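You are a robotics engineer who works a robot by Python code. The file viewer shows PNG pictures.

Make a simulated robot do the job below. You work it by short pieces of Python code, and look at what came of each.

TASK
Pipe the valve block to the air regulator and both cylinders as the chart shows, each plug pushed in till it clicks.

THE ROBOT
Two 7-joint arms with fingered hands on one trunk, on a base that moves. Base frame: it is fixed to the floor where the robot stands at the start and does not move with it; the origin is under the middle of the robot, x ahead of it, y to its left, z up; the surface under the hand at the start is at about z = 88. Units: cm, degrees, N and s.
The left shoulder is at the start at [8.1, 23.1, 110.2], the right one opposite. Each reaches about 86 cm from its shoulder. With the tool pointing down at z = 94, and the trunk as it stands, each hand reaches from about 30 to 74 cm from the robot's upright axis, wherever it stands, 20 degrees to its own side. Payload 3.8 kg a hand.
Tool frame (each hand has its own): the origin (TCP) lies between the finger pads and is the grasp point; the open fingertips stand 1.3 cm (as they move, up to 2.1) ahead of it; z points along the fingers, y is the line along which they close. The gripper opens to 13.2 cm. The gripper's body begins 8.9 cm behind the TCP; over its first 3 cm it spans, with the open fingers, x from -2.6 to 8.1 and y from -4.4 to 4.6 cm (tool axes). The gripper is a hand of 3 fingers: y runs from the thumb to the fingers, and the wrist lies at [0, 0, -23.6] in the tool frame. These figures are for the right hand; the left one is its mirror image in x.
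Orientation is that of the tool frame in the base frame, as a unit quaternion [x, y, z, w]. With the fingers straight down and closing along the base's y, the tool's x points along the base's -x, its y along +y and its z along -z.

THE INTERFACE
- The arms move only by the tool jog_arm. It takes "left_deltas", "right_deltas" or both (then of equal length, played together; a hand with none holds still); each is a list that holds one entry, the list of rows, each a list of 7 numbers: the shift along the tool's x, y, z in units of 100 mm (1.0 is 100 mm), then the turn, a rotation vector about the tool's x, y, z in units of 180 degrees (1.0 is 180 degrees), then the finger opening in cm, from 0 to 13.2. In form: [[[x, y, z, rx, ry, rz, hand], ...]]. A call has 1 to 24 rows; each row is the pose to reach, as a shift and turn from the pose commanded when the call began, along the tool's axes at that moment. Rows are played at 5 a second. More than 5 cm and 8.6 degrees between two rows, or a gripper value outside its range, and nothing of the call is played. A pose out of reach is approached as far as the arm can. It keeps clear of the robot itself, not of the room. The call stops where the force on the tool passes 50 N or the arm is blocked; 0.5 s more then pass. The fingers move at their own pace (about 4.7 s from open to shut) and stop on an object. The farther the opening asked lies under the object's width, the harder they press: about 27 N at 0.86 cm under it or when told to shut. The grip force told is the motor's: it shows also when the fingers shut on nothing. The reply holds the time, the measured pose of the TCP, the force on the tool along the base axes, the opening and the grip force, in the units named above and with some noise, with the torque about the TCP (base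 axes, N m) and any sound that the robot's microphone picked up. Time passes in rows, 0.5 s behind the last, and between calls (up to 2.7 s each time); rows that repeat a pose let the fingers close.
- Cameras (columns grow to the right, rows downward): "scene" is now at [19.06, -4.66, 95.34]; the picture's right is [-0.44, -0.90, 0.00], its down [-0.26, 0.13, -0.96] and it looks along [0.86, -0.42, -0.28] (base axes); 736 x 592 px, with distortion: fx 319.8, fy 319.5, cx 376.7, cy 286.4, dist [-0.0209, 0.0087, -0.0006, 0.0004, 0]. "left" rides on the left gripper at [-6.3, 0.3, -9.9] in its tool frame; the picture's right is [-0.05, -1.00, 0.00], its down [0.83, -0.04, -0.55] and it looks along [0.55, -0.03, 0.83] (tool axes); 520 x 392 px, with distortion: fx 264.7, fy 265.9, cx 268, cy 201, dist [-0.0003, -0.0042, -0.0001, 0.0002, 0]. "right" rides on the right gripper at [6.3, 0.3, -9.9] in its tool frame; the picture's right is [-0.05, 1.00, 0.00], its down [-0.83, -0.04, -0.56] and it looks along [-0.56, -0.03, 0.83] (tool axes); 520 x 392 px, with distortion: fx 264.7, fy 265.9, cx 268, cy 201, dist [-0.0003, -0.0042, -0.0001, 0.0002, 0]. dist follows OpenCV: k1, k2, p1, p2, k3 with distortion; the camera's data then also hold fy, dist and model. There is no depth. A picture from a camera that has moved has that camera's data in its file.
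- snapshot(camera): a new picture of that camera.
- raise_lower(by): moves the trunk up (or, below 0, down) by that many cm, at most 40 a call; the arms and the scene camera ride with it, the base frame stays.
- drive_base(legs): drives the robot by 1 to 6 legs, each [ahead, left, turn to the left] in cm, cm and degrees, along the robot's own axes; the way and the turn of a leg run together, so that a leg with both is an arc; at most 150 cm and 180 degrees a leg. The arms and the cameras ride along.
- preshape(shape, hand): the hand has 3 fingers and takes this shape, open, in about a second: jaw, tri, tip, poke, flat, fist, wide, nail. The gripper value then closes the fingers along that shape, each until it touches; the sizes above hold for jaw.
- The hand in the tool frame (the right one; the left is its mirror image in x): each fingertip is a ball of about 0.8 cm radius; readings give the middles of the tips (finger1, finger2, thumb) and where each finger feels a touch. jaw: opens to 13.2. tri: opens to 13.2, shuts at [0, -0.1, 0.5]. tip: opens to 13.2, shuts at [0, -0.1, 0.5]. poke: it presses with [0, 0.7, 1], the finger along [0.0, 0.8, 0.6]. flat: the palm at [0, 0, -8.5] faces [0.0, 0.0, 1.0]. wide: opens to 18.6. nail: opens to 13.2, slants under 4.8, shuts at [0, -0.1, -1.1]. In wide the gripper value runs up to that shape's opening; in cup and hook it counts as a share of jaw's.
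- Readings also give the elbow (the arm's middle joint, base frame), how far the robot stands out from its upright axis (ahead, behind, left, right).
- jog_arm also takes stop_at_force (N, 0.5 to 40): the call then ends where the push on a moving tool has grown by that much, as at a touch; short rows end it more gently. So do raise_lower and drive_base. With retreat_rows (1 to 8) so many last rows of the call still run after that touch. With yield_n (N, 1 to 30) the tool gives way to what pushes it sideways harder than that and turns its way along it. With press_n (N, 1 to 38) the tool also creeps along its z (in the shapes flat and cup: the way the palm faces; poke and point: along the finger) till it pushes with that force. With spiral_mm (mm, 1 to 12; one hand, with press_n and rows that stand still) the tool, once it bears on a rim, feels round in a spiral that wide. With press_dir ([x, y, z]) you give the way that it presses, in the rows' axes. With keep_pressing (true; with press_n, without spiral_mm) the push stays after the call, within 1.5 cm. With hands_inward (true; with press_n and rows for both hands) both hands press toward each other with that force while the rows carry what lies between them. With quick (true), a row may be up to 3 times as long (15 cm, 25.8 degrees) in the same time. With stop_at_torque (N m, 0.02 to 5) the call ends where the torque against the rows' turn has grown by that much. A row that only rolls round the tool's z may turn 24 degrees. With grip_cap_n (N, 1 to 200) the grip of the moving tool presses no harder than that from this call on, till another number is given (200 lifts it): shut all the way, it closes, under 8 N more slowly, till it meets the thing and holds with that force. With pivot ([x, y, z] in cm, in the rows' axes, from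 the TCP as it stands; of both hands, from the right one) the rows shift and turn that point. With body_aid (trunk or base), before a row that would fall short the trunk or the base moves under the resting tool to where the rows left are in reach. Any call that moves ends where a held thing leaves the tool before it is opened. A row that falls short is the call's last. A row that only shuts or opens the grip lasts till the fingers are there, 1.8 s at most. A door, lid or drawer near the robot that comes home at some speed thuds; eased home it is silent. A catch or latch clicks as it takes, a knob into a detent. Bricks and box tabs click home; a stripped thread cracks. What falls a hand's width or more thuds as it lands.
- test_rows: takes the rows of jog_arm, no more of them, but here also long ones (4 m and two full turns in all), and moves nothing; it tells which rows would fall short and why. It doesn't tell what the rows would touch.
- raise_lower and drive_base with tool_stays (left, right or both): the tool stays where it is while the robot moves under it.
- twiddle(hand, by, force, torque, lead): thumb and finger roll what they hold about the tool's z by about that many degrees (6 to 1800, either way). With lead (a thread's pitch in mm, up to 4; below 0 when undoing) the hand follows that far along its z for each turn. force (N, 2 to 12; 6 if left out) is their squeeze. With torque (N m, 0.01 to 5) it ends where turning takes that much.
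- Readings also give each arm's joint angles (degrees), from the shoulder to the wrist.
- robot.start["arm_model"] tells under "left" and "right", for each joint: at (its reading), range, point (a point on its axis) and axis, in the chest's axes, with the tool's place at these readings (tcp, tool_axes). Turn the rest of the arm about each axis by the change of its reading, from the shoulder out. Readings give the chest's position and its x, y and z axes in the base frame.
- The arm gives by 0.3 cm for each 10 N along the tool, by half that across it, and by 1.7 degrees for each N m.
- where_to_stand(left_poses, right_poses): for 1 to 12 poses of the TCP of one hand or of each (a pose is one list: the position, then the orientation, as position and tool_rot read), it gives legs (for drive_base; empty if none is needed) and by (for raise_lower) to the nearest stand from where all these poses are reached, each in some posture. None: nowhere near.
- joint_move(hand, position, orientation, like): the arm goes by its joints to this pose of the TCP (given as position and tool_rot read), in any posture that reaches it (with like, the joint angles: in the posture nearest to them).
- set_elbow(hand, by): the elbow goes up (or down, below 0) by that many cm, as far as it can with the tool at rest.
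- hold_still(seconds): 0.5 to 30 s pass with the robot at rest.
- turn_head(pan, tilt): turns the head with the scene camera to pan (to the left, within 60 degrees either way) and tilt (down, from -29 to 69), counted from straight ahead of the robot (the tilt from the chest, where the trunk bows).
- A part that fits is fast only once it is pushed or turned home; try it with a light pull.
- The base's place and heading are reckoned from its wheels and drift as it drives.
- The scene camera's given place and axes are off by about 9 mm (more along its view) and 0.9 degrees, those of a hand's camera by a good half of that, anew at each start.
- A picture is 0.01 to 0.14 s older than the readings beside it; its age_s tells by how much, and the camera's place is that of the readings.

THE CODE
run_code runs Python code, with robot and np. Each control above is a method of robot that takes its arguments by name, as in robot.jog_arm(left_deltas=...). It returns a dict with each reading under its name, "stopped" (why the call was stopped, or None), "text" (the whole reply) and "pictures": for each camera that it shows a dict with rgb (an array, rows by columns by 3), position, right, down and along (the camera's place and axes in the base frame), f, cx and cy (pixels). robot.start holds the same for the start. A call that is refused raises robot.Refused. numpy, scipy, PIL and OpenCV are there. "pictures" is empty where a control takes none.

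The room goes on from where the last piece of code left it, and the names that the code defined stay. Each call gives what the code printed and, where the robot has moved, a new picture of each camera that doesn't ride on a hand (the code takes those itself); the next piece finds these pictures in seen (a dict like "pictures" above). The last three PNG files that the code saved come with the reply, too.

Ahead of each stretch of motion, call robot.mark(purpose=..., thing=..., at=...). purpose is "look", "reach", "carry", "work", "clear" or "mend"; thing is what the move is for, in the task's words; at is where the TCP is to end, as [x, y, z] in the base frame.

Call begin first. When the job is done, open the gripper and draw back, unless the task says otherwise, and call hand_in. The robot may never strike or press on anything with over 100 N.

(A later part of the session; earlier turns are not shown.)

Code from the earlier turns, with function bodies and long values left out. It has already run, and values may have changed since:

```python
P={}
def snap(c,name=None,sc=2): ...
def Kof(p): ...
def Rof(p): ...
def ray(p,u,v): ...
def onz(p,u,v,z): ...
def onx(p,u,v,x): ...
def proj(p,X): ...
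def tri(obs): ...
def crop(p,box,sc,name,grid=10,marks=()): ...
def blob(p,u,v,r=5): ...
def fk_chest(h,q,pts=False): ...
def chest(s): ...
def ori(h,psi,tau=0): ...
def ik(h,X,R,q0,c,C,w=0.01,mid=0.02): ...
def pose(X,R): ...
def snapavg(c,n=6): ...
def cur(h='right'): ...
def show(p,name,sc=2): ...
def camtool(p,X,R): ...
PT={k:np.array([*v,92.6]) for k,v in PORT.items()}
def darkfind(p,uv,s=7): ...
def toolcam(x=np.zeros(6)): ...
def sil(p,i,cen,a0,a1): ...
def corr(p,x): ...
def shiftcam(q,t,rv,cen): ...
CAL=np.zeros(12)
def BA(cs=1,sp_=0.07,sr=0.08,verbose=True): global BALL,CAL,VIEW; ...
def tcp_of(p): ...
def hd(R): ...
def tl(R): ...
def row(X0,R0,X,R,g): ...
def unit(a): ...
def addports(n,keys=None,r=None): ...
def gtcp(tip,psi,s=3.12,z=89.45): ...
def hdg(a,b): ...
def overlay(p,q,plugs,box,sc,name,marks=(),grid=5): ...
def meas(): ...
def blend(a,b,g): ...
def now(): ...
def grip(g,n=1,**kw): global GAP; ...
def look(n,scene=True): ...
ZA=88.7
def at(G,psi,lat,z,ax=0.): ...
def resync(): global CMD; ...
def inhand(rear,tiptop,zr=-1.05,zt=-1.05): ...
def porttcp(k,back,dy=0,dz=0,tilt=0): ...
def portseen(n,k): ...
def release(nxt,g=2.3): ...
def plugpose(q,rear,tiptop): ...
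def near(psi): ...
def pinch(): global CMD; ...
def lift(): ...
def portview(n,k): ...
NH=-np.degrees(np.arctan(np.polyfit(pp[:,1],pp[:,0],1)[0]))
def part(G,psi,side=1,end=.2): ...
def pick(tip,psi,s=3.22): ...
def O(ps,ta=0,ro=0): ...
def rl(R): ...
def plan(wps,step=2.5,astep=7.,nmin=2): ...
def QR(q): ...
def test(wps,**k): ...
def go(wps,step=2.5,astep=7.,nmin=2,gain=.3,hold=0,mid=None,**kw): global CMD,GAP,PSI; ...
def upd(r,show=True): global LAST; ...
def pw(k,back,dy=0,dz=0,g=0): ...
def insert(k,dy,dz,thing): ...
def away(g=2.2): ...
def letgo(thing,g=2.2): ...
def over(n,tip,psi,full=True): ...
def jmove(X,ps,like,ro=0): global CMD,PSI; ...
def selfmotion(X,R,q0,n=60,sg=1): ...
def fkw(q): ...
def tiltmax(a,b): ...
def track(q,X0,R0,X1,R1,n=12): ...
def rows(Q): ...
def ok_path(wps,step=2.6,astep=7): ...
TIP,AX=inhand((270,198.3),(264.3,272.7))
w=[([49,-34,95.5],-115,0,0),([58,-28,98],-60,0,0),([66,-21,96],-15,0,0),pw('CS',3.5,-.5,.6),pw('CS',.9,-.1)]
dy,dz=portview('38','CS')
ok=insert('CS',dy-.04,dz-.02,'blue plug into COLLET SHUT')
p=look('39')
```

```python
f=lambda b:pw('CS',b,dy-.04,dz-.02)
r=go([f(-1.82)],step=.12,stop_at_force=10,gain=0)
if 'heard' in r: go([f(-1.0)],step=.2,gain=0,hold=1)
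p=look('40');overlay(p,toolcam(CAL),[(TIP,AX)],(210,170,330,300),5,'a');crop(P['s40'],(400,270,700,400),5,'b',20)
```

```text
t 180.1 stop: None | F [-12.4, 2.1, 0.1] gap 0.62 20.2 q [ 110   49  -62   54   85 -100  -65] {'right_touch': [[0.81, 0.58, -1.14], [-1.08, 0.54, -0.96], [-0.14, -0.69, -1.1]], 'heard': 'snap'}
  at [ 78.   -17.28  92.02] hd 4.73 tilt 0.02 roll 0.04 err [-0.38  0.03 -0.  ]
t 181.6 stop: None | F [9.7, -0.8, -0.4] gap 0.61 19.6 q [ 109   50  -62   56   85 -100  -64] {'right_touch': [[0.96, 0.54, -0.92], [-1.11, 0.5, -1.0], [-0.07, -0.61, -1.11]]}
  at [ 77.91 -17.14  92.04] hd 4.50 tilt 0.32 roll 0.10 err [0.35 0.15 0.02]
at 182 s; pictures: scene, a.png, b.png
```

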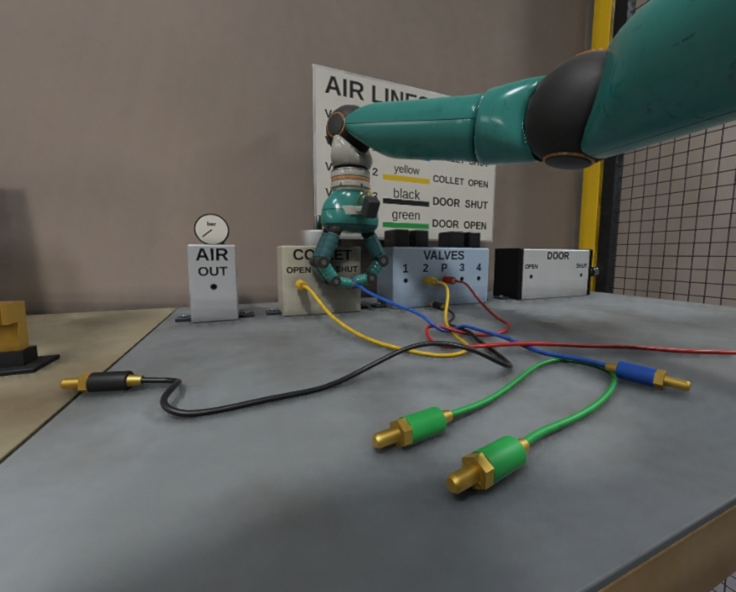

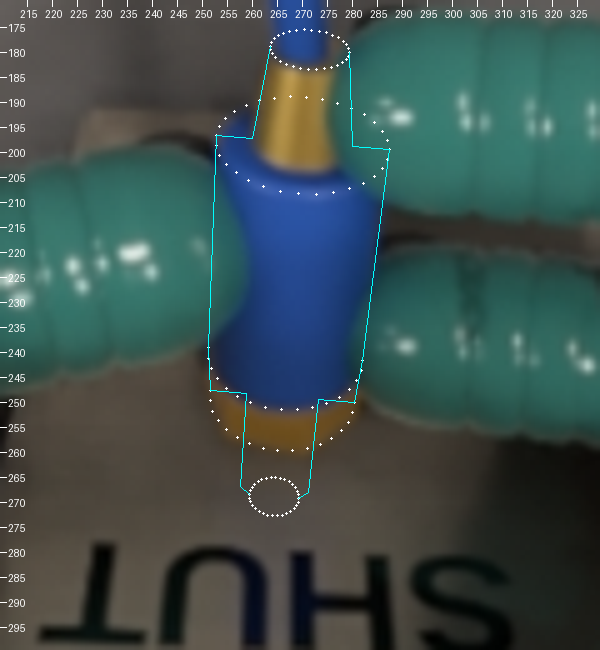

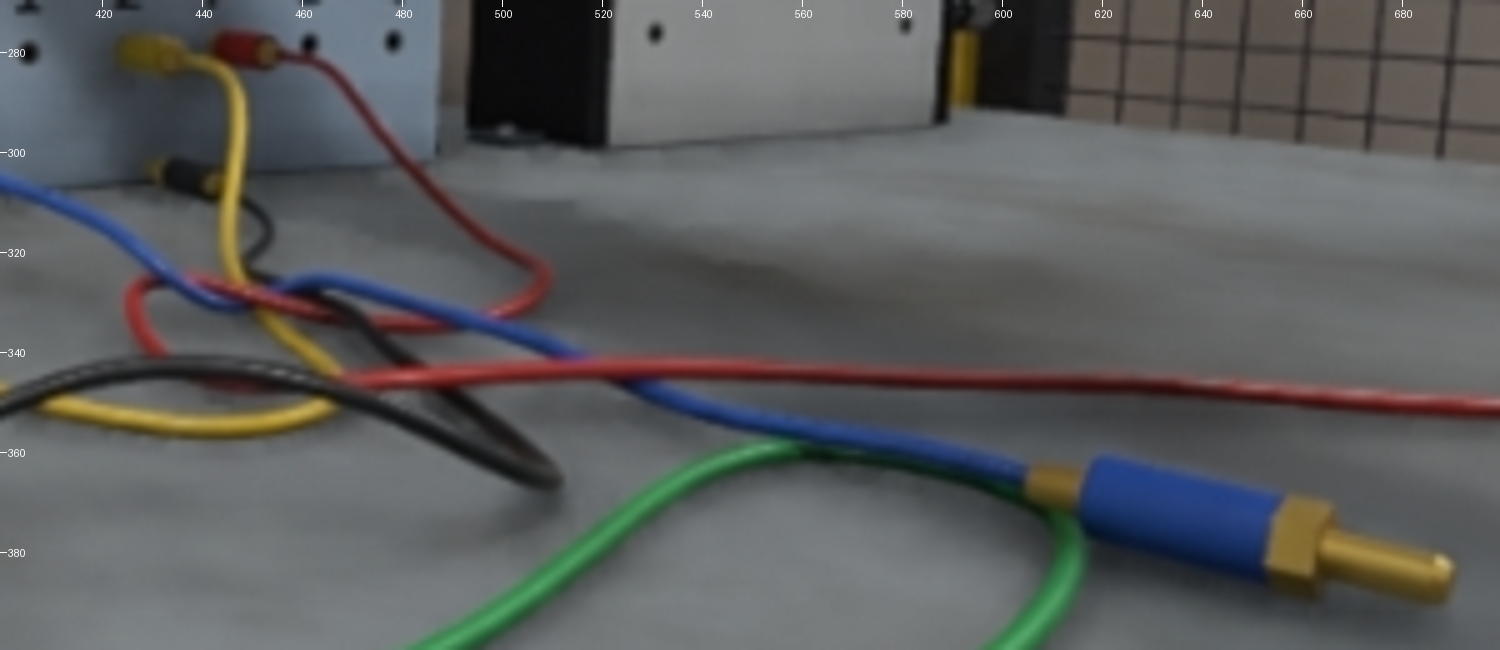

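```python
def insert(k,dy,dz,thing):
    f=lambda b:pw(k,b,dy,dz)
    robot.mark(purpose='work',thing=thing,at=f(-1.3)[0].tolist())
    r=go([f(.4),f(-.6)],step=.25,stop_at_force=6,gain=0)
    if r['stopped'] or r['right_wrist_force'][0]<-6.5:return False
    r=go([f(-1.75)],step=.17,stop_at_force=13,gain=0)
    if 'heard' not in r:return False
    r=go([f(-1.0)],step=.2,gain=0,hold=1);return True
w=away()+[([60,-33,98],-50,0,2.5),([44,-49,96],-115,0,2.5)]
if ok_path(w):
    letgo('blue plug in COLLET SHUT')
    robot.mark(purpose='reach',thing='second red plug',at=[41,-52,87.6])
    go(w,step=2.8,astep=7.5)
p=look('41');show(p,'a')
```

```text
26 rows every row is in reach
t 183.7 stop: None | F [-0.2, -0.2, -0.5] gap 2.31 0.1 q [ 109   49  -62   56   85 -100  -64] {'right_mean force': [0.27, -0.19, 0.15]}
  tips [[1.3, 1.88, -1.12], [-1.21, 1.88, -1.1], [0.03, -2.07, -1.22]]
t 188.6 stop: None | F [0.9, 0.1, -0.2] gap 2.38 0.1 q [ 91 133 -71 111 114 -83  27] {}
  at [ 43.95 -49.04  96.08] hd -115.13 tilt -0.16 roll 0.01 err [-0.05 -0.04  0.08]
at 189 s; pictures: scene, a.png
```

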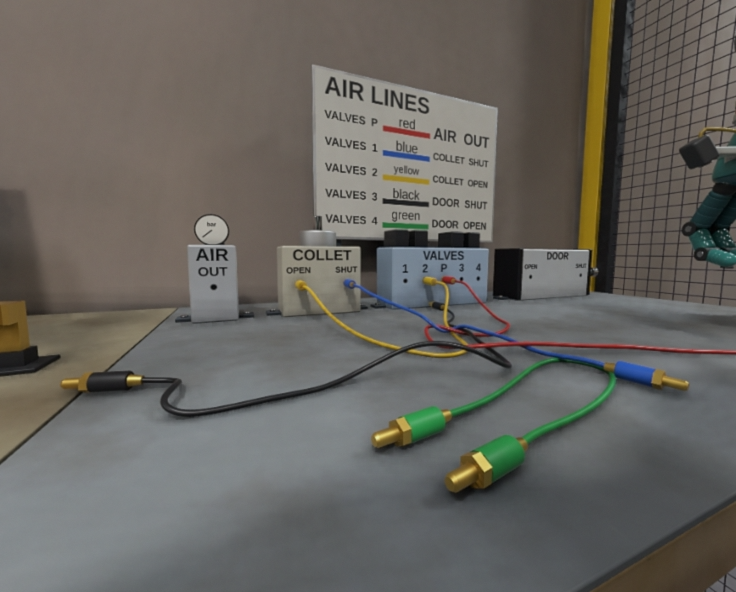

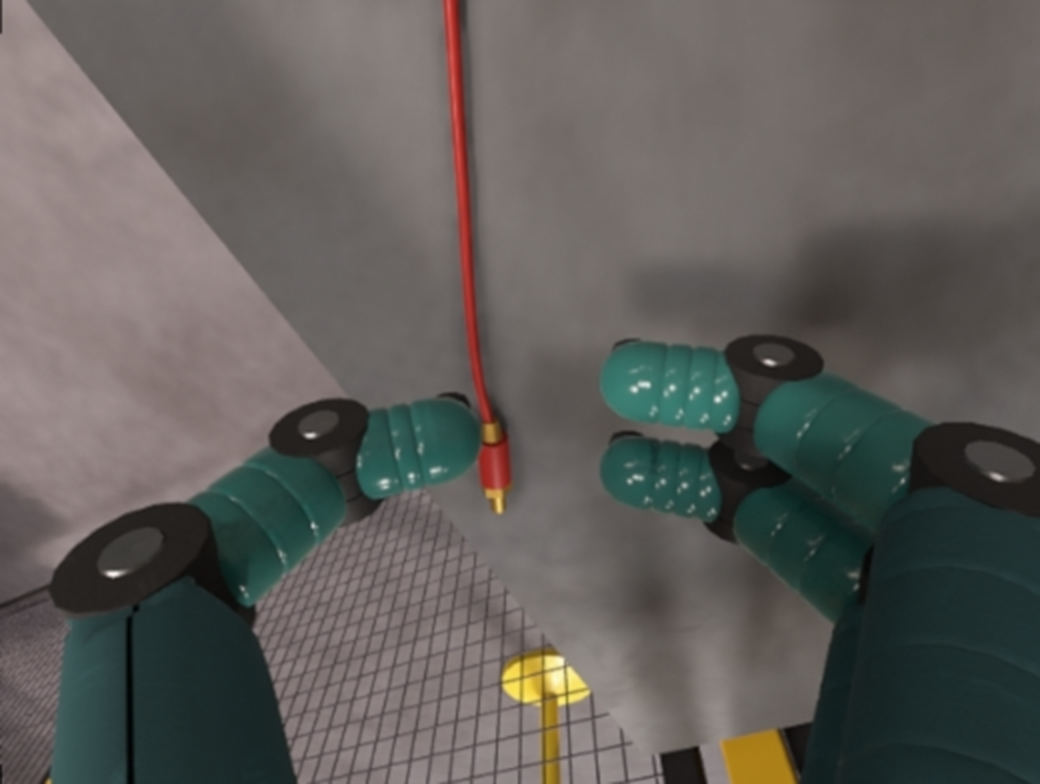

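```python
tip,psi=plugpose(corr(p,CAL),(246,219.5),(249.3,256.5));G=tip-3.22*unit(psi)
go([(at(G,psi,0,90.5),psi,0,2.5)],step=1.8);q=over('42',tip,psi,False)
```

```text
len 4.02 psi -116.1 tip [ 37.26 -57.77  88.7 ]
t 190.2 stop: None | F [0.3, -0.6, 1.6] gap 2.38 0.0 q [ 89 139 -86 109 114 -71  14] {}
  at [ 38.74 -54.93  90.65] hd -115.93 tilt -0.25 roll -0.04 err [ 0.06 -0.05  0.15]
at 190 s; pictures: scene, b.png
```

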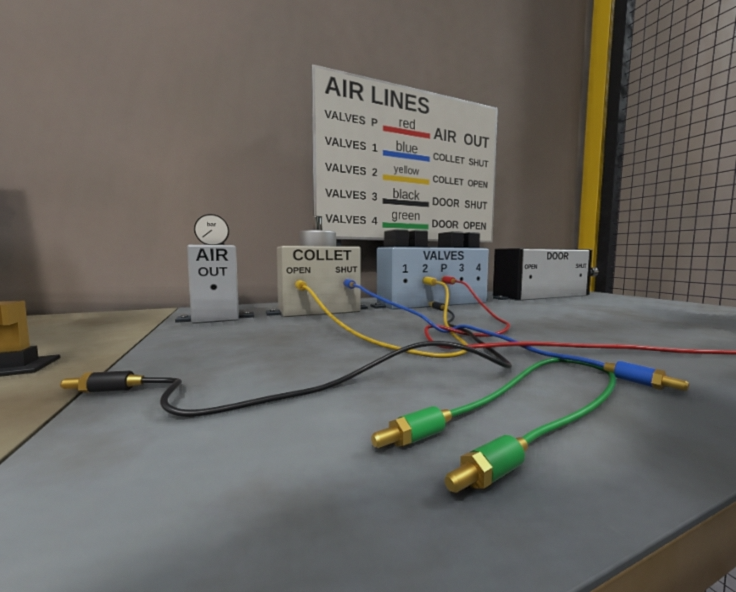

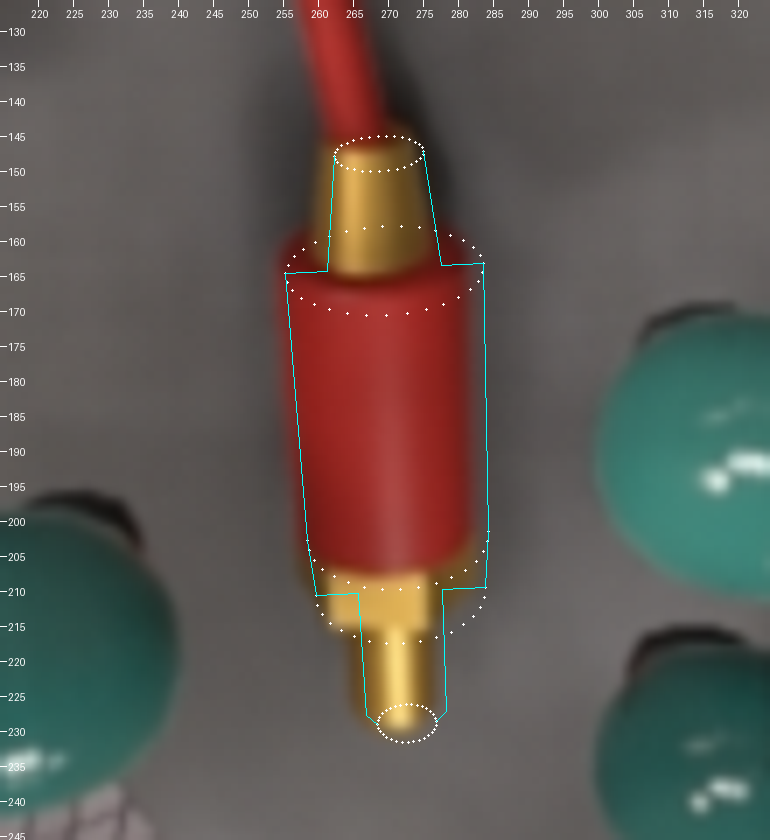

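```python
print('gauge',tri([(VIEW['s2'],211.5,229),(VIEW['s1'],398.5,275.5),(VIEW['s0'],159.5,155.5)]),PT['AIR'])
tip,psi=plugpose(q,(268,162),(270.3,230))
ROLL=12
if pick(tip,psi):
    robot.mark(purpose='carry',thing='red plug to AIR OUT',at=pw('AIR',1)[0].tolist())
    lift()
p=look('43',False);overlay(p,toolcam(CAL),[(TIP,AX)],(220,165,320,285),7,'a')
crop(P['s0'],(125,130,205,220),7,'b',10,marks=[proj(VIEW['s0'],PT['AIR']+d*unit(NH)+[0,0,8.3]) for d in(0,1,2,3)])
crop(P['s1'],(370,255,430,330),9,'c',10,marks=[proj(VIEW['s1'],PT['AIR']+d*unit(NH)+[0,0,8.3]) for d in(0,3)])
```

```text
gauge (array([ 81.36,   1.7 , 100.96]), [0.04, 0.03, 0.02]) [80.49  1.81 93.08]
len 4.08 psi -117.1 tip [ 37.19 -57.61  88.7 ]
t 191.9 stop: None | F [0.4, -0.8, 1.4] gap 2.39 0.1 q [ 88 138 -89 110 112 -66  16] {'right_touch': [None, None, [-0.04, -2.1, -0.32]]}
  at [ 38.56 -54.83  87.64] hd -116.98 tilt 0.37 roll 0.04 err [-0.19 -0.05  0.04]
t 193.6 stop: None | F [0.5, 1.0, 3.1] gap 0.94 5.1 q [ 88 138 -89 110 112 -66  16] {'right_mean force': [0.49, 0.53, 2.61], 'right_touch': [[0.99, 0.94, -0.68], [-1.15, 0.57, -0.83], [-0.04, -0.84, -0.98]]}
  tips [[1.15, 1.24, -1.11], [-1.18, 1.16, -1.11], [0.01, -1.56, -1.17]]
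t 194.7 stop: None | F [0.7, 0.1, -0.5] gap 0.89 3.7 q [ 88 138 -88 110 113 -68  16] {'right_touch': [[0.77, 0.54, -1.03], [-1.07, 0.59, -1.08], [-0.05, -0.83, -1.1]]}
  at [ 38.63 -54.83  88.76] hd -117.25 tilt -0.01 roll -0.02 err [-0.06 -0.03  0.23]
t 196.1 stop: None | F [-0.5, 0.2, -0.8] gap 0.73 13.8 q [ 88 139 -86 110 114 -69  15] {'right_touch': [[0.92, 0.53, -1.11], [-1.1, 0.49, -1.06], [-0.12, -0.7, -1.07]]}
  at [ 38.74 -54.76  89.7 ] hd -117.22 tilt 0.02 roll 0.03 err [ 0.07  0.05 -0.1 ]
at 197 s; pictures: scene, a.png, b.png, c.png
```

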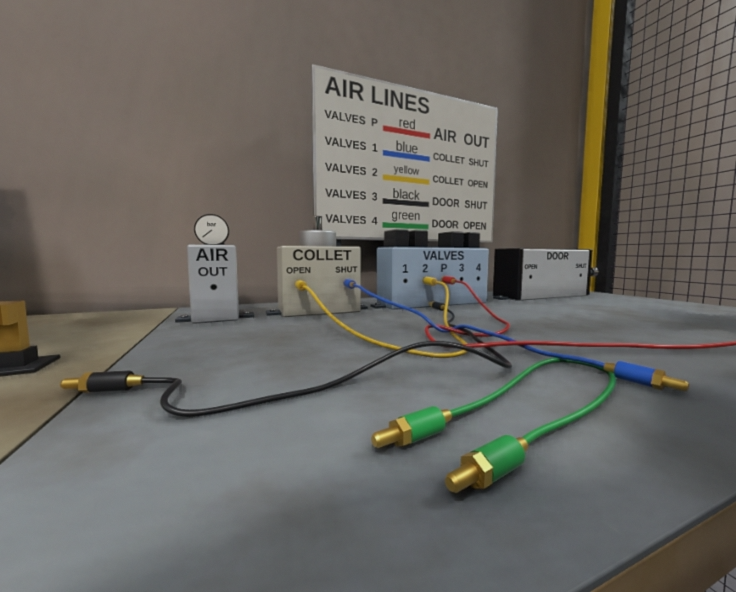

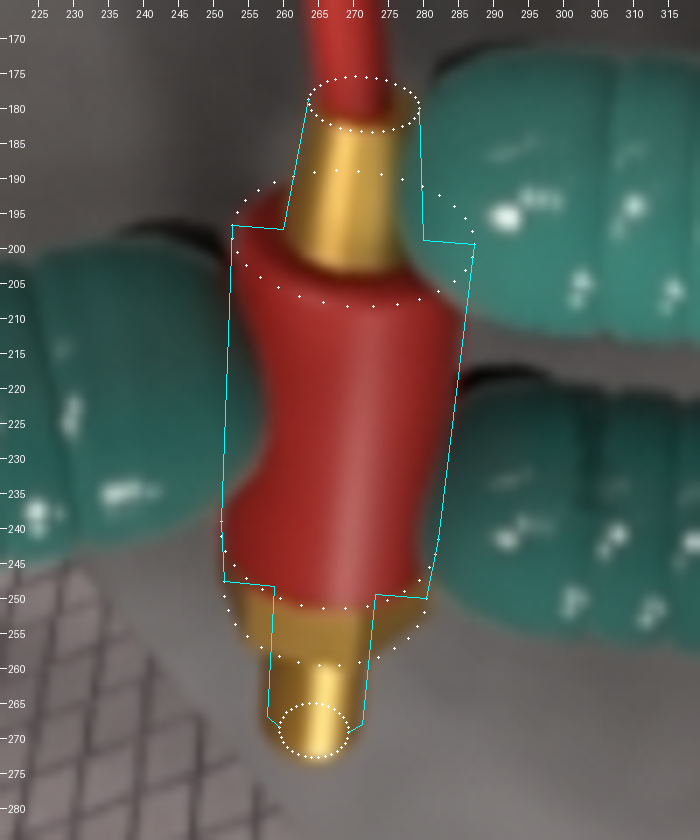

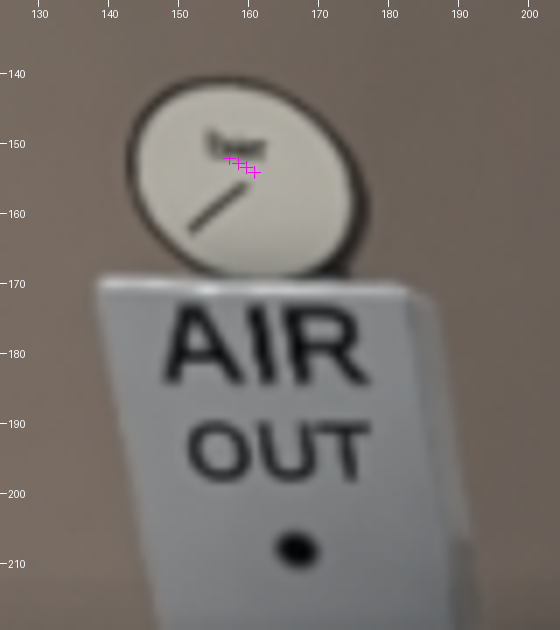

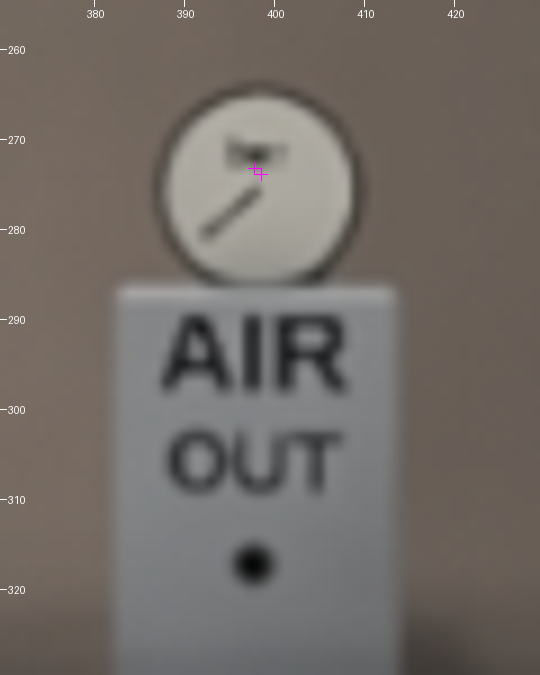

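```python
TIP,AX=inhand((269.7,198.8),(264.3,273.2));ROLL=30
w=[([49,-48,96],-90,0,0),([58,-33,103],-50,0,0,5),([60,-15,111],-5,0,0,10),([62,4,109],25,0,0,15),([69,4,98],12,0,0,25),pw('AIR',3.5,0,.5),pw('AIR',.9,-.05)]
if ok_path(w,2.6,7):go(w,step=2.6,astep=7,mid='44')
```

```text
tip [-3.27 -0.49 -1.05] rear [ 0.81 -0.04 -1.05] len 4.10 yaw -6.3
38 rows every row is in reach
t 200.8 stop: None | F [-0.1, -0.2, -0.8] gap 0.72 13.6 q [ 120   81  -55   97  115 -109  -21] {'right_touch': [[0.91, 0.56, -1.07], [-1.08, 0.48, -1.12], [-0.12, -0.75, -1.0]]}
t 205.0 stop: None | F [0.0, -0.1, 0.8] gap 0.72 14.2 q [108  43 -62  61 106 -78 -54] {'right_touch': [[0.93, 0.47, -1.07], [-1.15, 0.55, -1.09], [-0.16, -0.64, -1.07]]}
  at [76.41  2.55 92.2 ] hd 3.63 tilt 3.09 roll 30.08 err [ 0.1   0.02 -0.04]
at 205 s; pictures: scene
```

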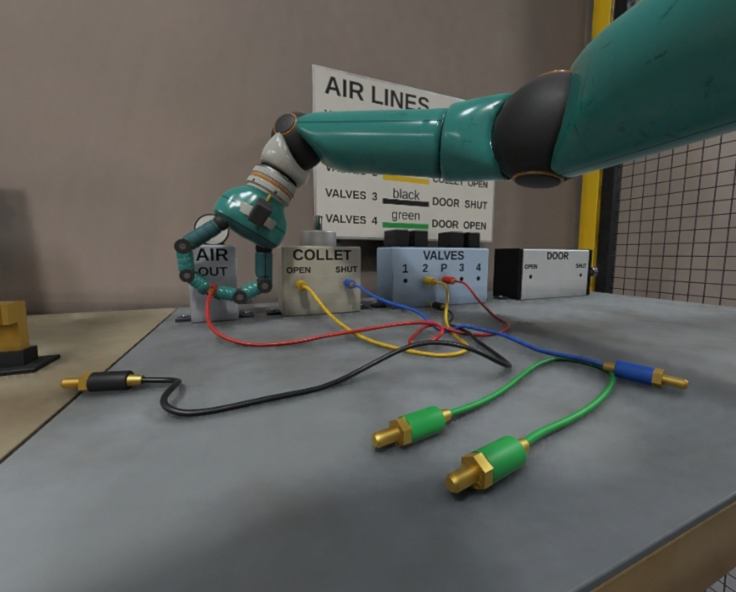

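```python
dy,dz=portview('44','AIR');show(P['r44m0'],'b');crop(P['s44'],(300,260,736,430),3,'c',20)
```

```text
port px [264.11 281.44] pred [264.37 280.87] dy -0.03 dz 0.03
at 205 s; pictures: a.png, b.png, c.png
```

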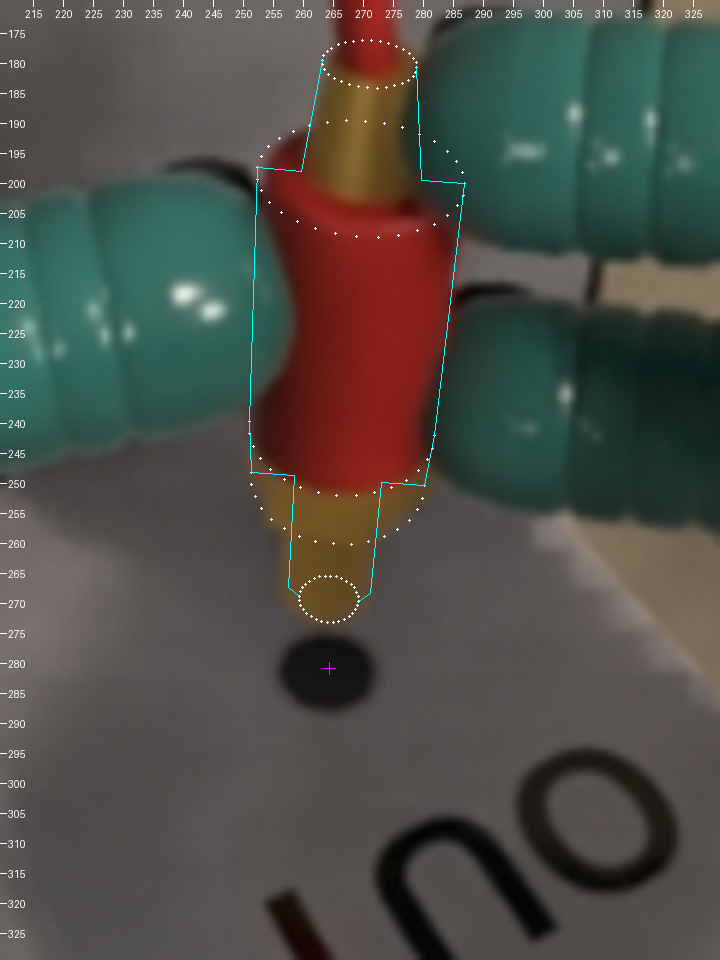

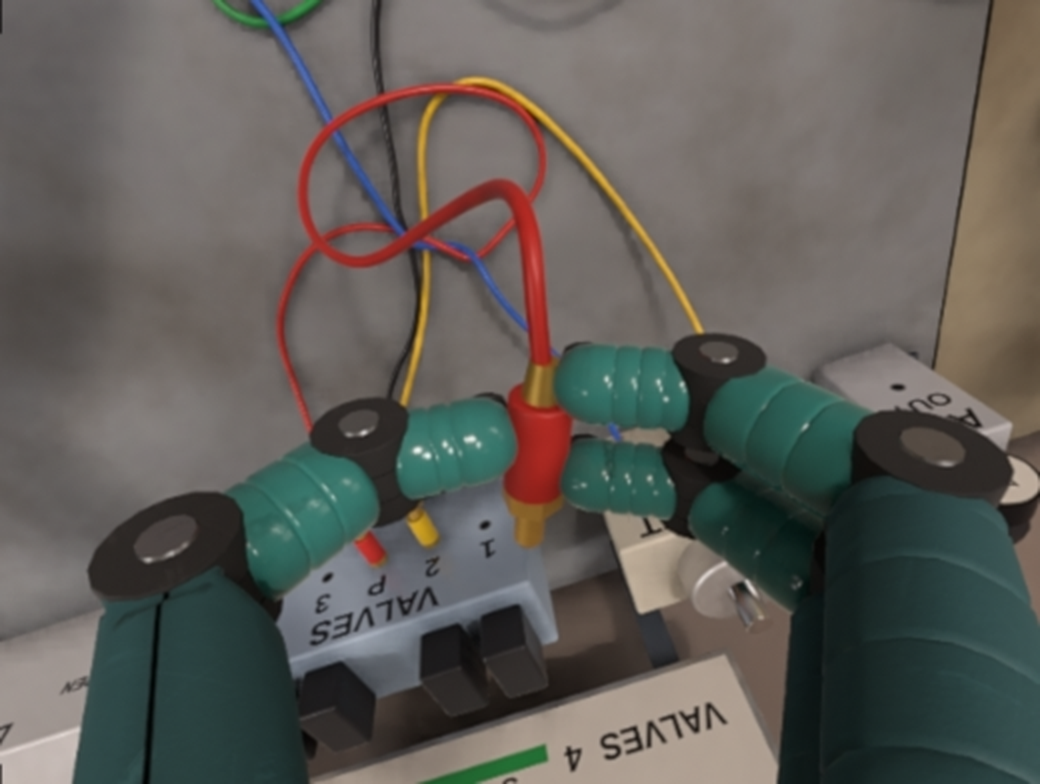

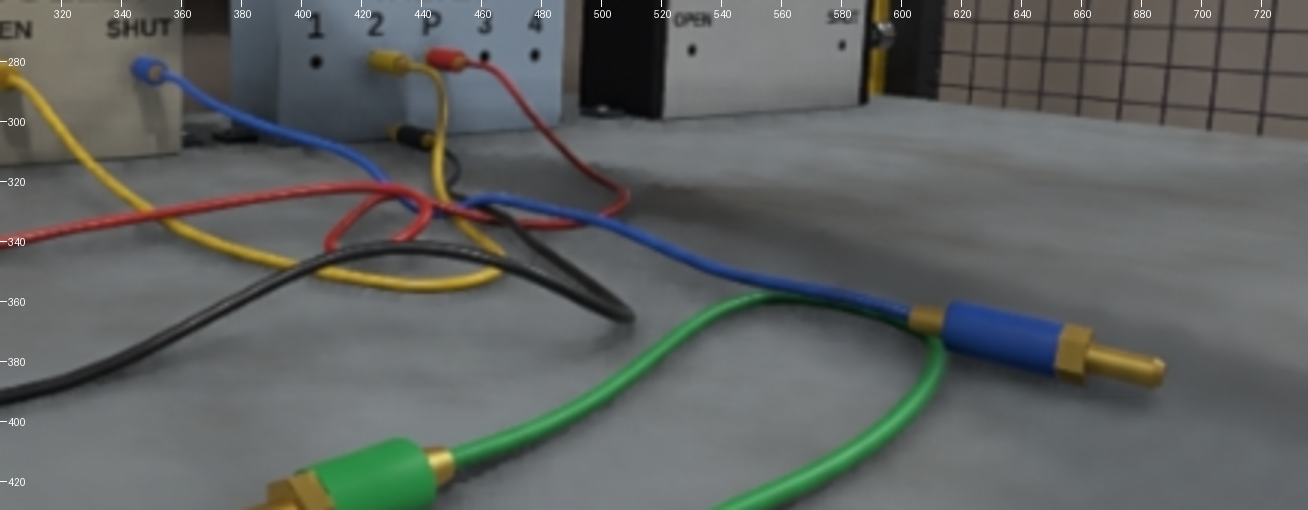

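```python
ok=insert('AIR',dy,dz,'red plug into AIR OUT');print(ok)
p=look('45');overlay(p,toolcam(CAL),[(TIP,AX)],(210,170,330,300),4,'a');crop(P['s45'],(560,335,720,415),7,'b',10)
```

```text
t 206.9 stop: None | F [-3.1, -0.8, -0.8] gap 0.7 20.1 q [109  41 -62  56 106 -79 -57] {'right_touch': [[0.94, 0.63, -1.13], [-1.12, 0.43, -1.17], [-0.1, -0.73, -1.08]]}
  at [77.74  2.54 92.2 ] hd 3.74 tilt 3.12 roll 30.06 err [-0.07  0.03 -0.07]
t 208.9 stop: None | F [-9.6, -1.1, 0.3] gap 0.61 19.8 q [110  39 -62  51 106 -80 -60] {'right_touch': [[0.93, 0.58, -1.06], [-1.13, 0.54, -0.97], [-0.07, -0.69, -1.12]], 'heard': 'snap'}
  at [78.6   2.52 92.25] hd 3.75 tilt 3.05 roll 30.05 err [-0.35  0.06 -0.02]
t 210.3 stop: None | F [7.8, 1.6, -0.2] gap 0.56 20.4 q [109  40 -62  53 106 -79 -58] {'right_touch': [[0.98, 0.47, -1.05], [-1.15, 0.48, -0.98], [-0.14, -0.68, -1.09]]}
  at [78.47  2.41 92.27] hd 3.45 tilt 3.30 roll 30.02 err [ 0.27 -0.08  0.  ]
True
at 210 s; pictures: scene, a.png, b.png
```

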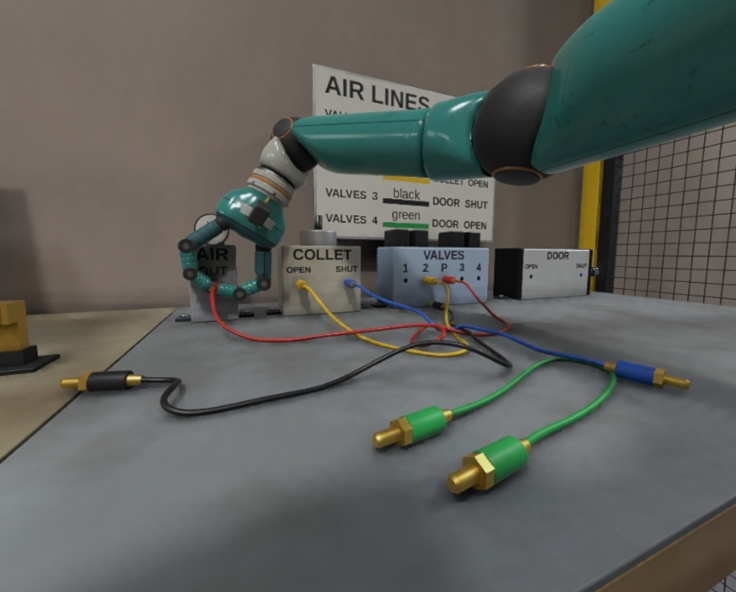

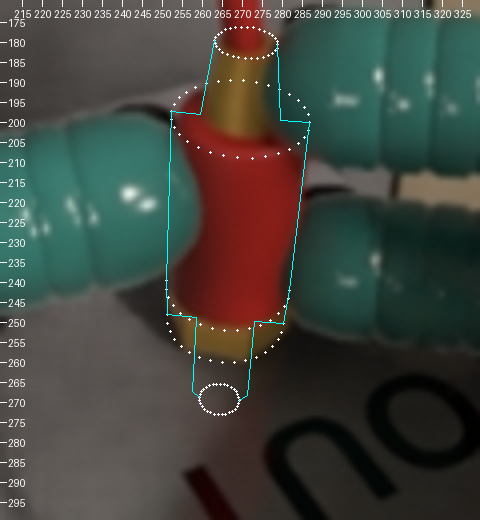

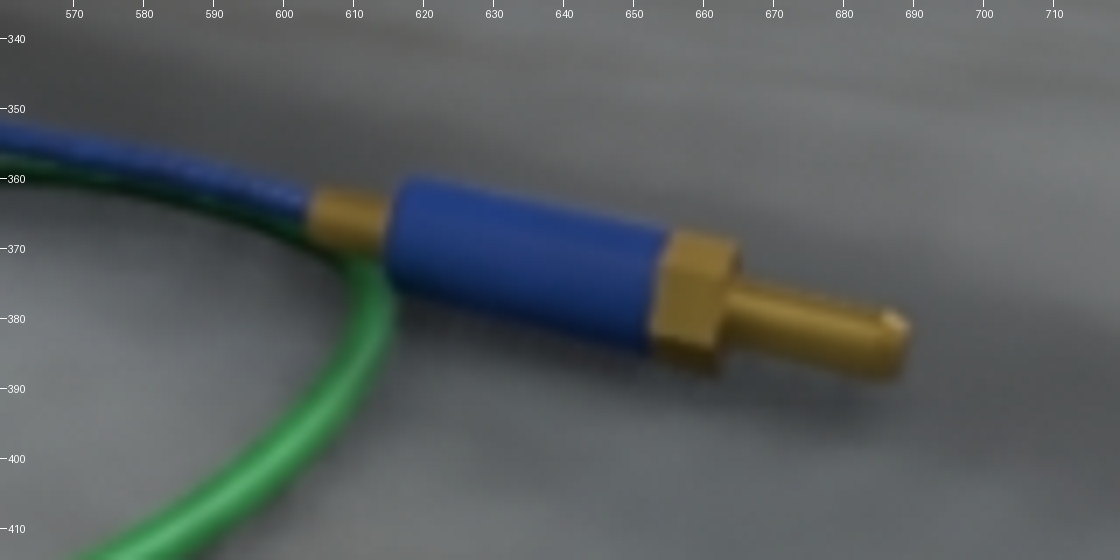

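```python
qs=corr(P['s45'],CAL);r_=onz(qs,616,367.5,ZA);t_=onz(qs,688,384,ZA);psi=hdg(t_,r_);print(r_,t_,psi,np.linalg.norm(t_-r_))
tip=(t_+r_+4.1*unit(psi))/2;G=tip-3.22*unit(psi)
w=away()+[([60,-13,99],-70,0,2.5,8),(at(G,psi,0,95.5,-2.5),psi+8,0,2.5),(at(G,psi,0,91),psi,0,2.5)]
if ok_path(w+[(at(G,psi,0,87.6),psi,0,2.5)]):
    letgo('red plug in AIR OUT')
    robot.mark(purpose='reach',thing='second blue plug',at=at(G,psi,0,87.6).tolist())
    go(w,step=2.6,astep=7.5);q=over('46',tip,psi)
```

```text
[ 45.23 -27.58  88.7 ] [ 41.2  -28.57  88.7 ] -166.26082168750943 4.1530568590505865
38 rows every row is in reach
t 212.2 stop: None | F [0.4, -0.8, 0.0] gap 2.25 0.0 q [109  39 -62  52 106 -79 -59] {'right_mean force': [-0.07, 0.13, -0.19]}
  tips [[1.15, 1.92, -1.1], [-1.19, 1.9, -1.12], [0.05, -2.15, -1.21]]
t 216.1 stop: None | F [0.1, 0.0, -0.1] gap 2.37 0.0 q [119  78 -69 117 104 -93  58] {}
t 219.7 stop: None | F [-0.6, -0.8, 0.3] gap 2.37 0.1 q [106 114 -74 142 106 -81 129] {}
  at [ 44.17 -27.76  90.95] hd -166.46 tilt 0.26 roll -0.13 err [-0.19  0.04 -0.05]
at 220 s; pictures: scene, a.png, b.png
```

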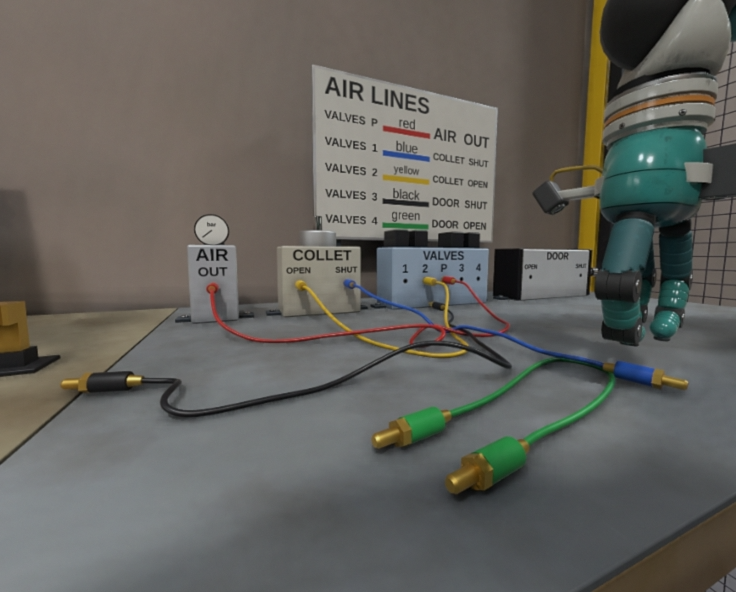

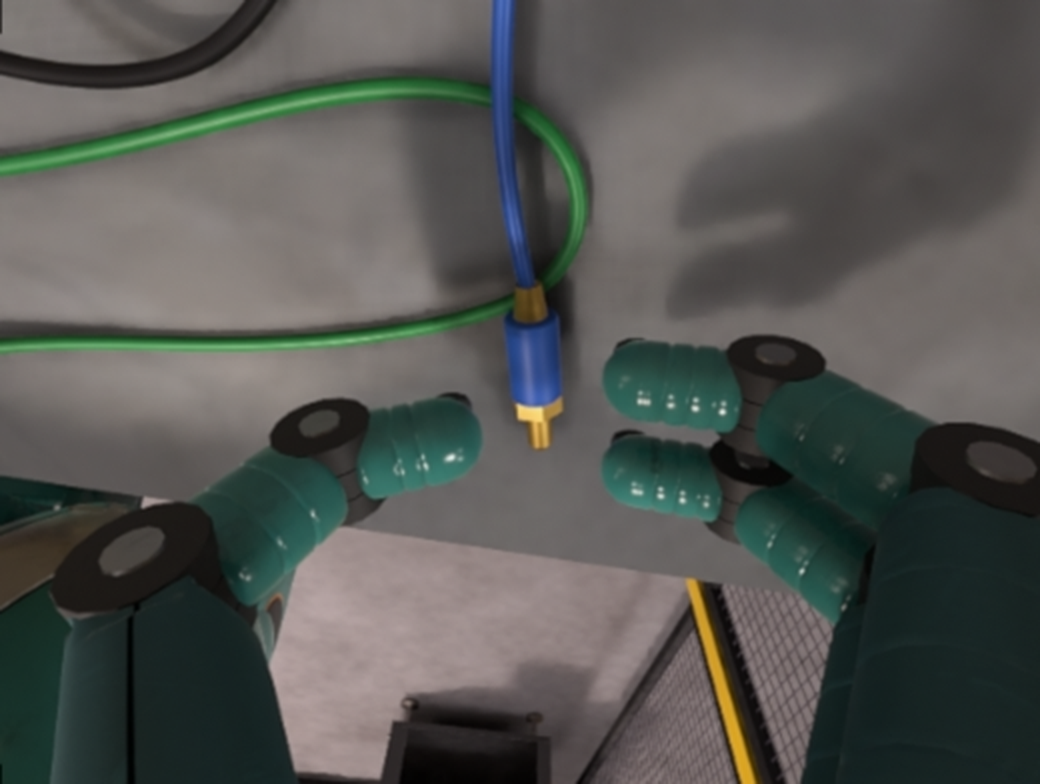

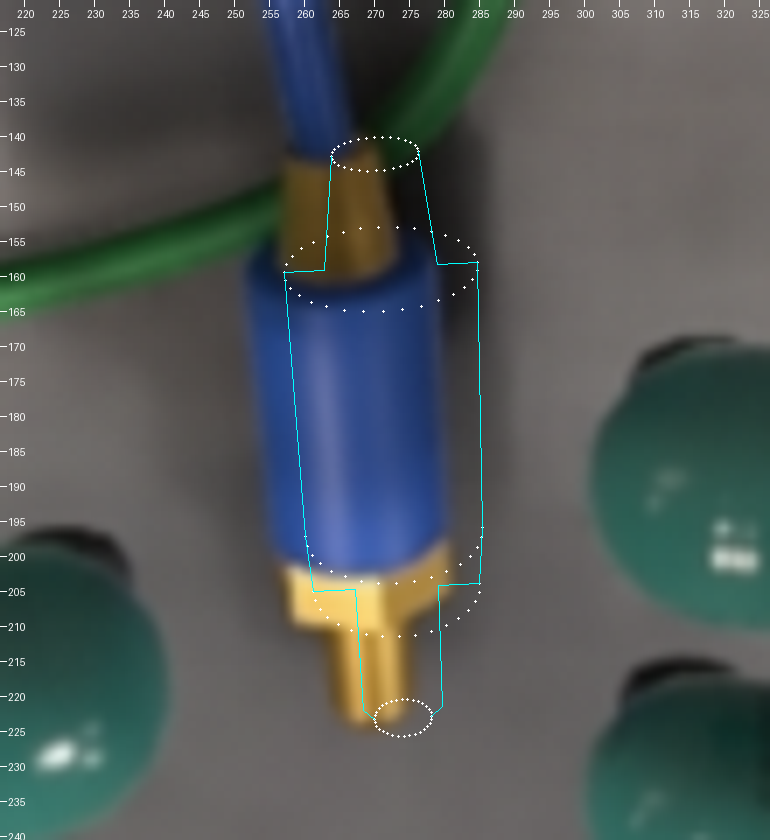

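```python
tip,psi=plugpose(q,(265.2,157.8),(269.8,224));G=tip-3.22*unit(psi)
for uv in[(100,173),(150,172),(180,169),(210,164),(222,161),(240,156),(255,150),(276,138),(286,120),(289,105)]:
    d=onz(q,*uv,88.22)-G;print('ahead %.2f left %.2f'%(d@unit(psi),d@unit(psi+90)),end=' | ')
```

```text
len 4.03 psi -165.8 tip [ 41.26 -28.3   88.7 ]
ahead -0.27 left -8.93 | ahead -0.17 left -6.23 | ahead -0.25 left -4.58 | ahead -0.44 left -2.93 | ahead -0.57 left -2.28 | ahead -0.80 left -1.31 | ahead -1.08 left -0.51 | ahead -1.65 left 0.58 | ahead -2.51 left 1.10 | ahead -3.19 left 1.25 |
at 220 s; pictures: none, as the robot has not moved
```

```python
ROLL=-20
go([(at(G,psi,.1,89,.6),psi,0,2.4),(at(G,psi,.1,87.72,.6),psi,0,2.4),(at(G,psi,.1,87.68,0),psi,0,2.4)],step=.45,stop_at_force=7)
p=look('47',False);overlay(p,corr(p,CAL),[(tip,unit(psi))],(150,130,370,300),5,'a',grid=10)
```

```text
t 222.1 stop: None | F [-0.7, 0.5, 0.6] gap 2.42 0.1 q [101 112 -76 142 100 -77 130] {'right_touch': [None, [-0.91, 1.81, -0.26], None]}
  at [ 44.45 -27.62  87.71] hd -165.84 tilt 0.21 roll -0.14 err [ 0.04 -0.02  0.03]
at 225 s; pictures: scene, a.png
```

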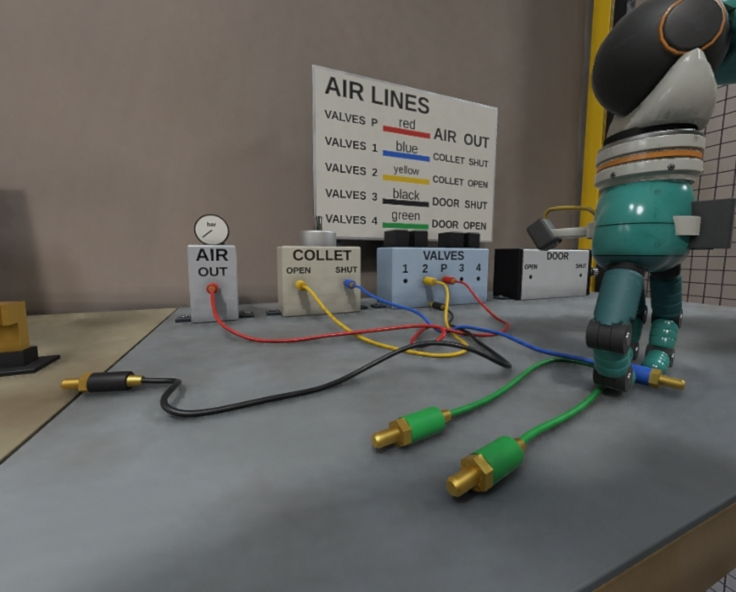

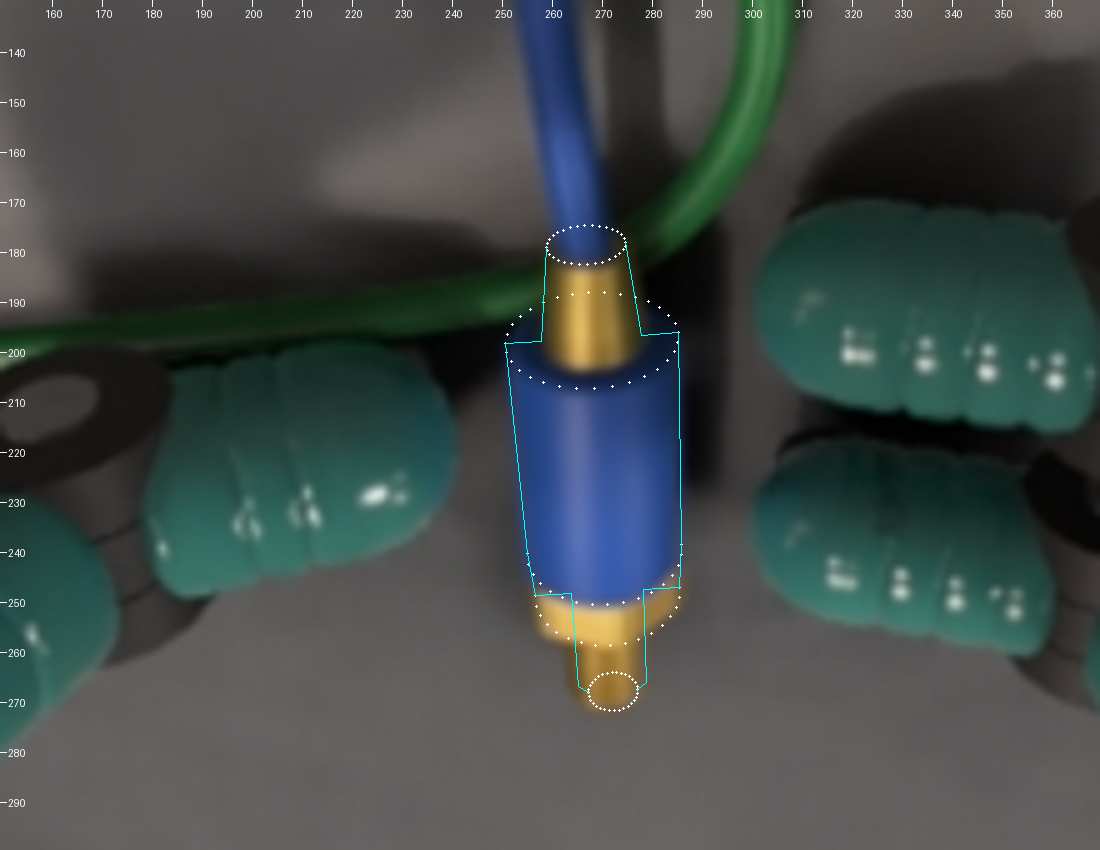

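```python
go([(at(G,psi,.1,87.56),psi,0,2.4)],nmin=1,step=.5)
pinch()
robot.mark(purpose='carry',thing='blue plug to VALVES 1',at=pw('V1',1)[0].tolist())
lift()
p=look('48',False);overlay(p,toolcam(CAL),[(TIP,AX)],(220,165,320,285),7,'a')
```

```text
t 225.1 stop: None | F [-0.3, 0.0, 3.9] gap 2.42 0.0 q [101 112 -76 142 100 -76 130] {'right_touch': [[1.25, 1.8, -0.34], [-1.02, 1.71, -0.37], [-0.05, -2.05, -0.26]]}
  at [ 44.44 -27.62  87.7 ] hd -165.84 tilt 0.21 roll -0.13 err [ 0.03 -0.02  0.14]
t 227.3 stop: None | F [-0.9, 0.7, 2.4] gap 0.91 5.2 q [101 112 -76 142 100 -76 130] {'right_mean force': [-0.22, -0.4, 2.42], 'right_touch': [[0.86, 0.8, -0.79], [-1.03, 0.61, -0.96], [-0.01, -0.86, -0.93]]}
  tips [[1.19, 1.15, -1.07], [-1.24, 1.1, -1.13], [-0.03, -1.45, -1.2]]
t 228.4 stop: None | F [0.1, 0.1, 0.1] gap 0.85 4.0 q [102 113 -75 143 102 -78 130] {'right_touch': [[0.8, 0.65, -1.06], [-1.1, 0.47, -1.1], [-0.04, -0.76, -1.02]]}
  at [ 44.35 -27.63  88.67] hd -165.84 tilt -0.13 roll 0.18 err [-0.07 -0.02  0.07]
t 229.5 stop: None | F [0.1, 0.1, 0.2] gap 0.74 14.1 q [103 113 -73 142 104 -80 129] {'right_touch': [[0.95, 0.52, -1.14], [-1.05, 0.51, -1.13], [-0.12, -0.85, -1.18]]}
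  at [ 44.49 -27.64  89.81] hd -165.75 tilt -0.11 roll 0.20 err [ 0.09 -0.03 -0.01]
at 230 s; pictures: scene, a.png
```

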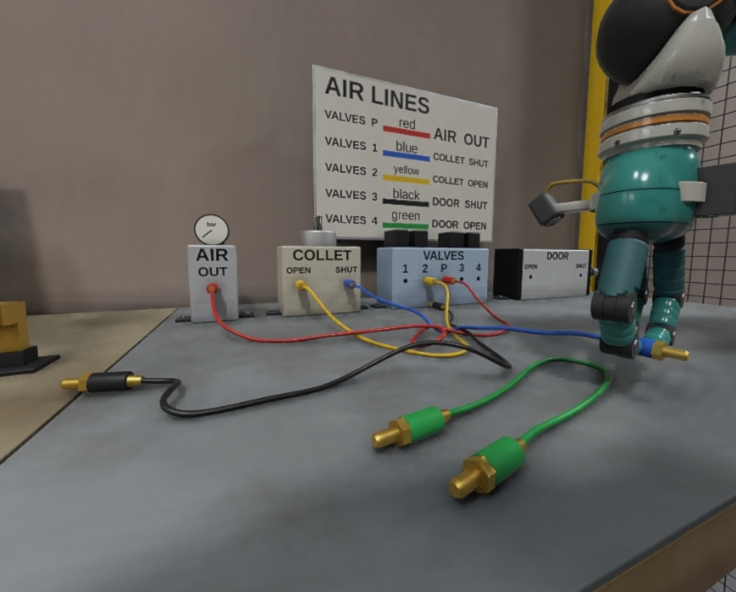

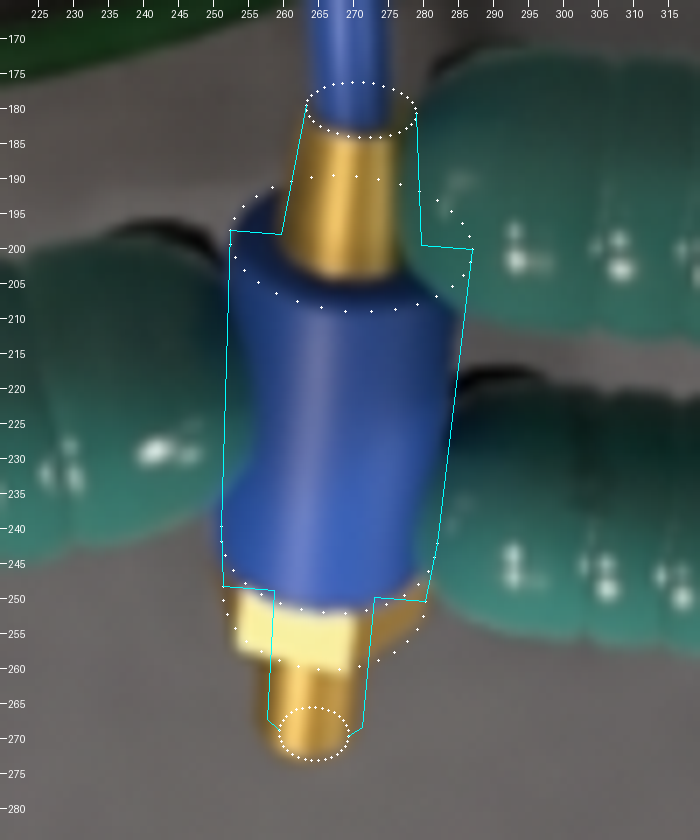

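```python
TIP,AX=inhand((269.2,199.7),(263.4,273.7))
w=[([52,-31,94.5],-125,0,0),([61,-32,97.5],-65,0,0,-5),([68.5,-30,97],-15,0,0,-15),pw('V1',2.8,-.1,1.0),pw('V1',.9,-.05)]
if ok_path(w+[pw('V1',-1.8)],2,6.8):go(w,step=2,astep=6.8)
```

```text
tip [-3.3  -0.54 -1.05] rear [ 0.77 -0.07 -1.05] len 4.09 yaw -6.6
30 rows every row is in reach
t 232.8 stop: None | F [0.0, 0.0, 0.5] gap 0.73 13.9 q [ 109   92  -68  101  106 -101   21] {'right_touch': [[0.95, 0.49, -1.09], [-1.16, 0.5, -1.12], [-0.12, -0.82, -1.17]]}
t 236.0 stop: None | F [0.8, 0.7, 0.0] gap 0.73 14.3 q [ 114   59  -79   66   82 -102  -64] {'right_touch': [[0.91, 0.5, -1.12], [-1.15, 0.48, -1.1], [-0.13, -0.82, -1.17]]}
  at [ 75.15 -28.12  91.95] hd 4.17 tilt -2.26 roll -19.67 err [-0.08  0.19 -0.04]
at 236 s; pictures: scene
```

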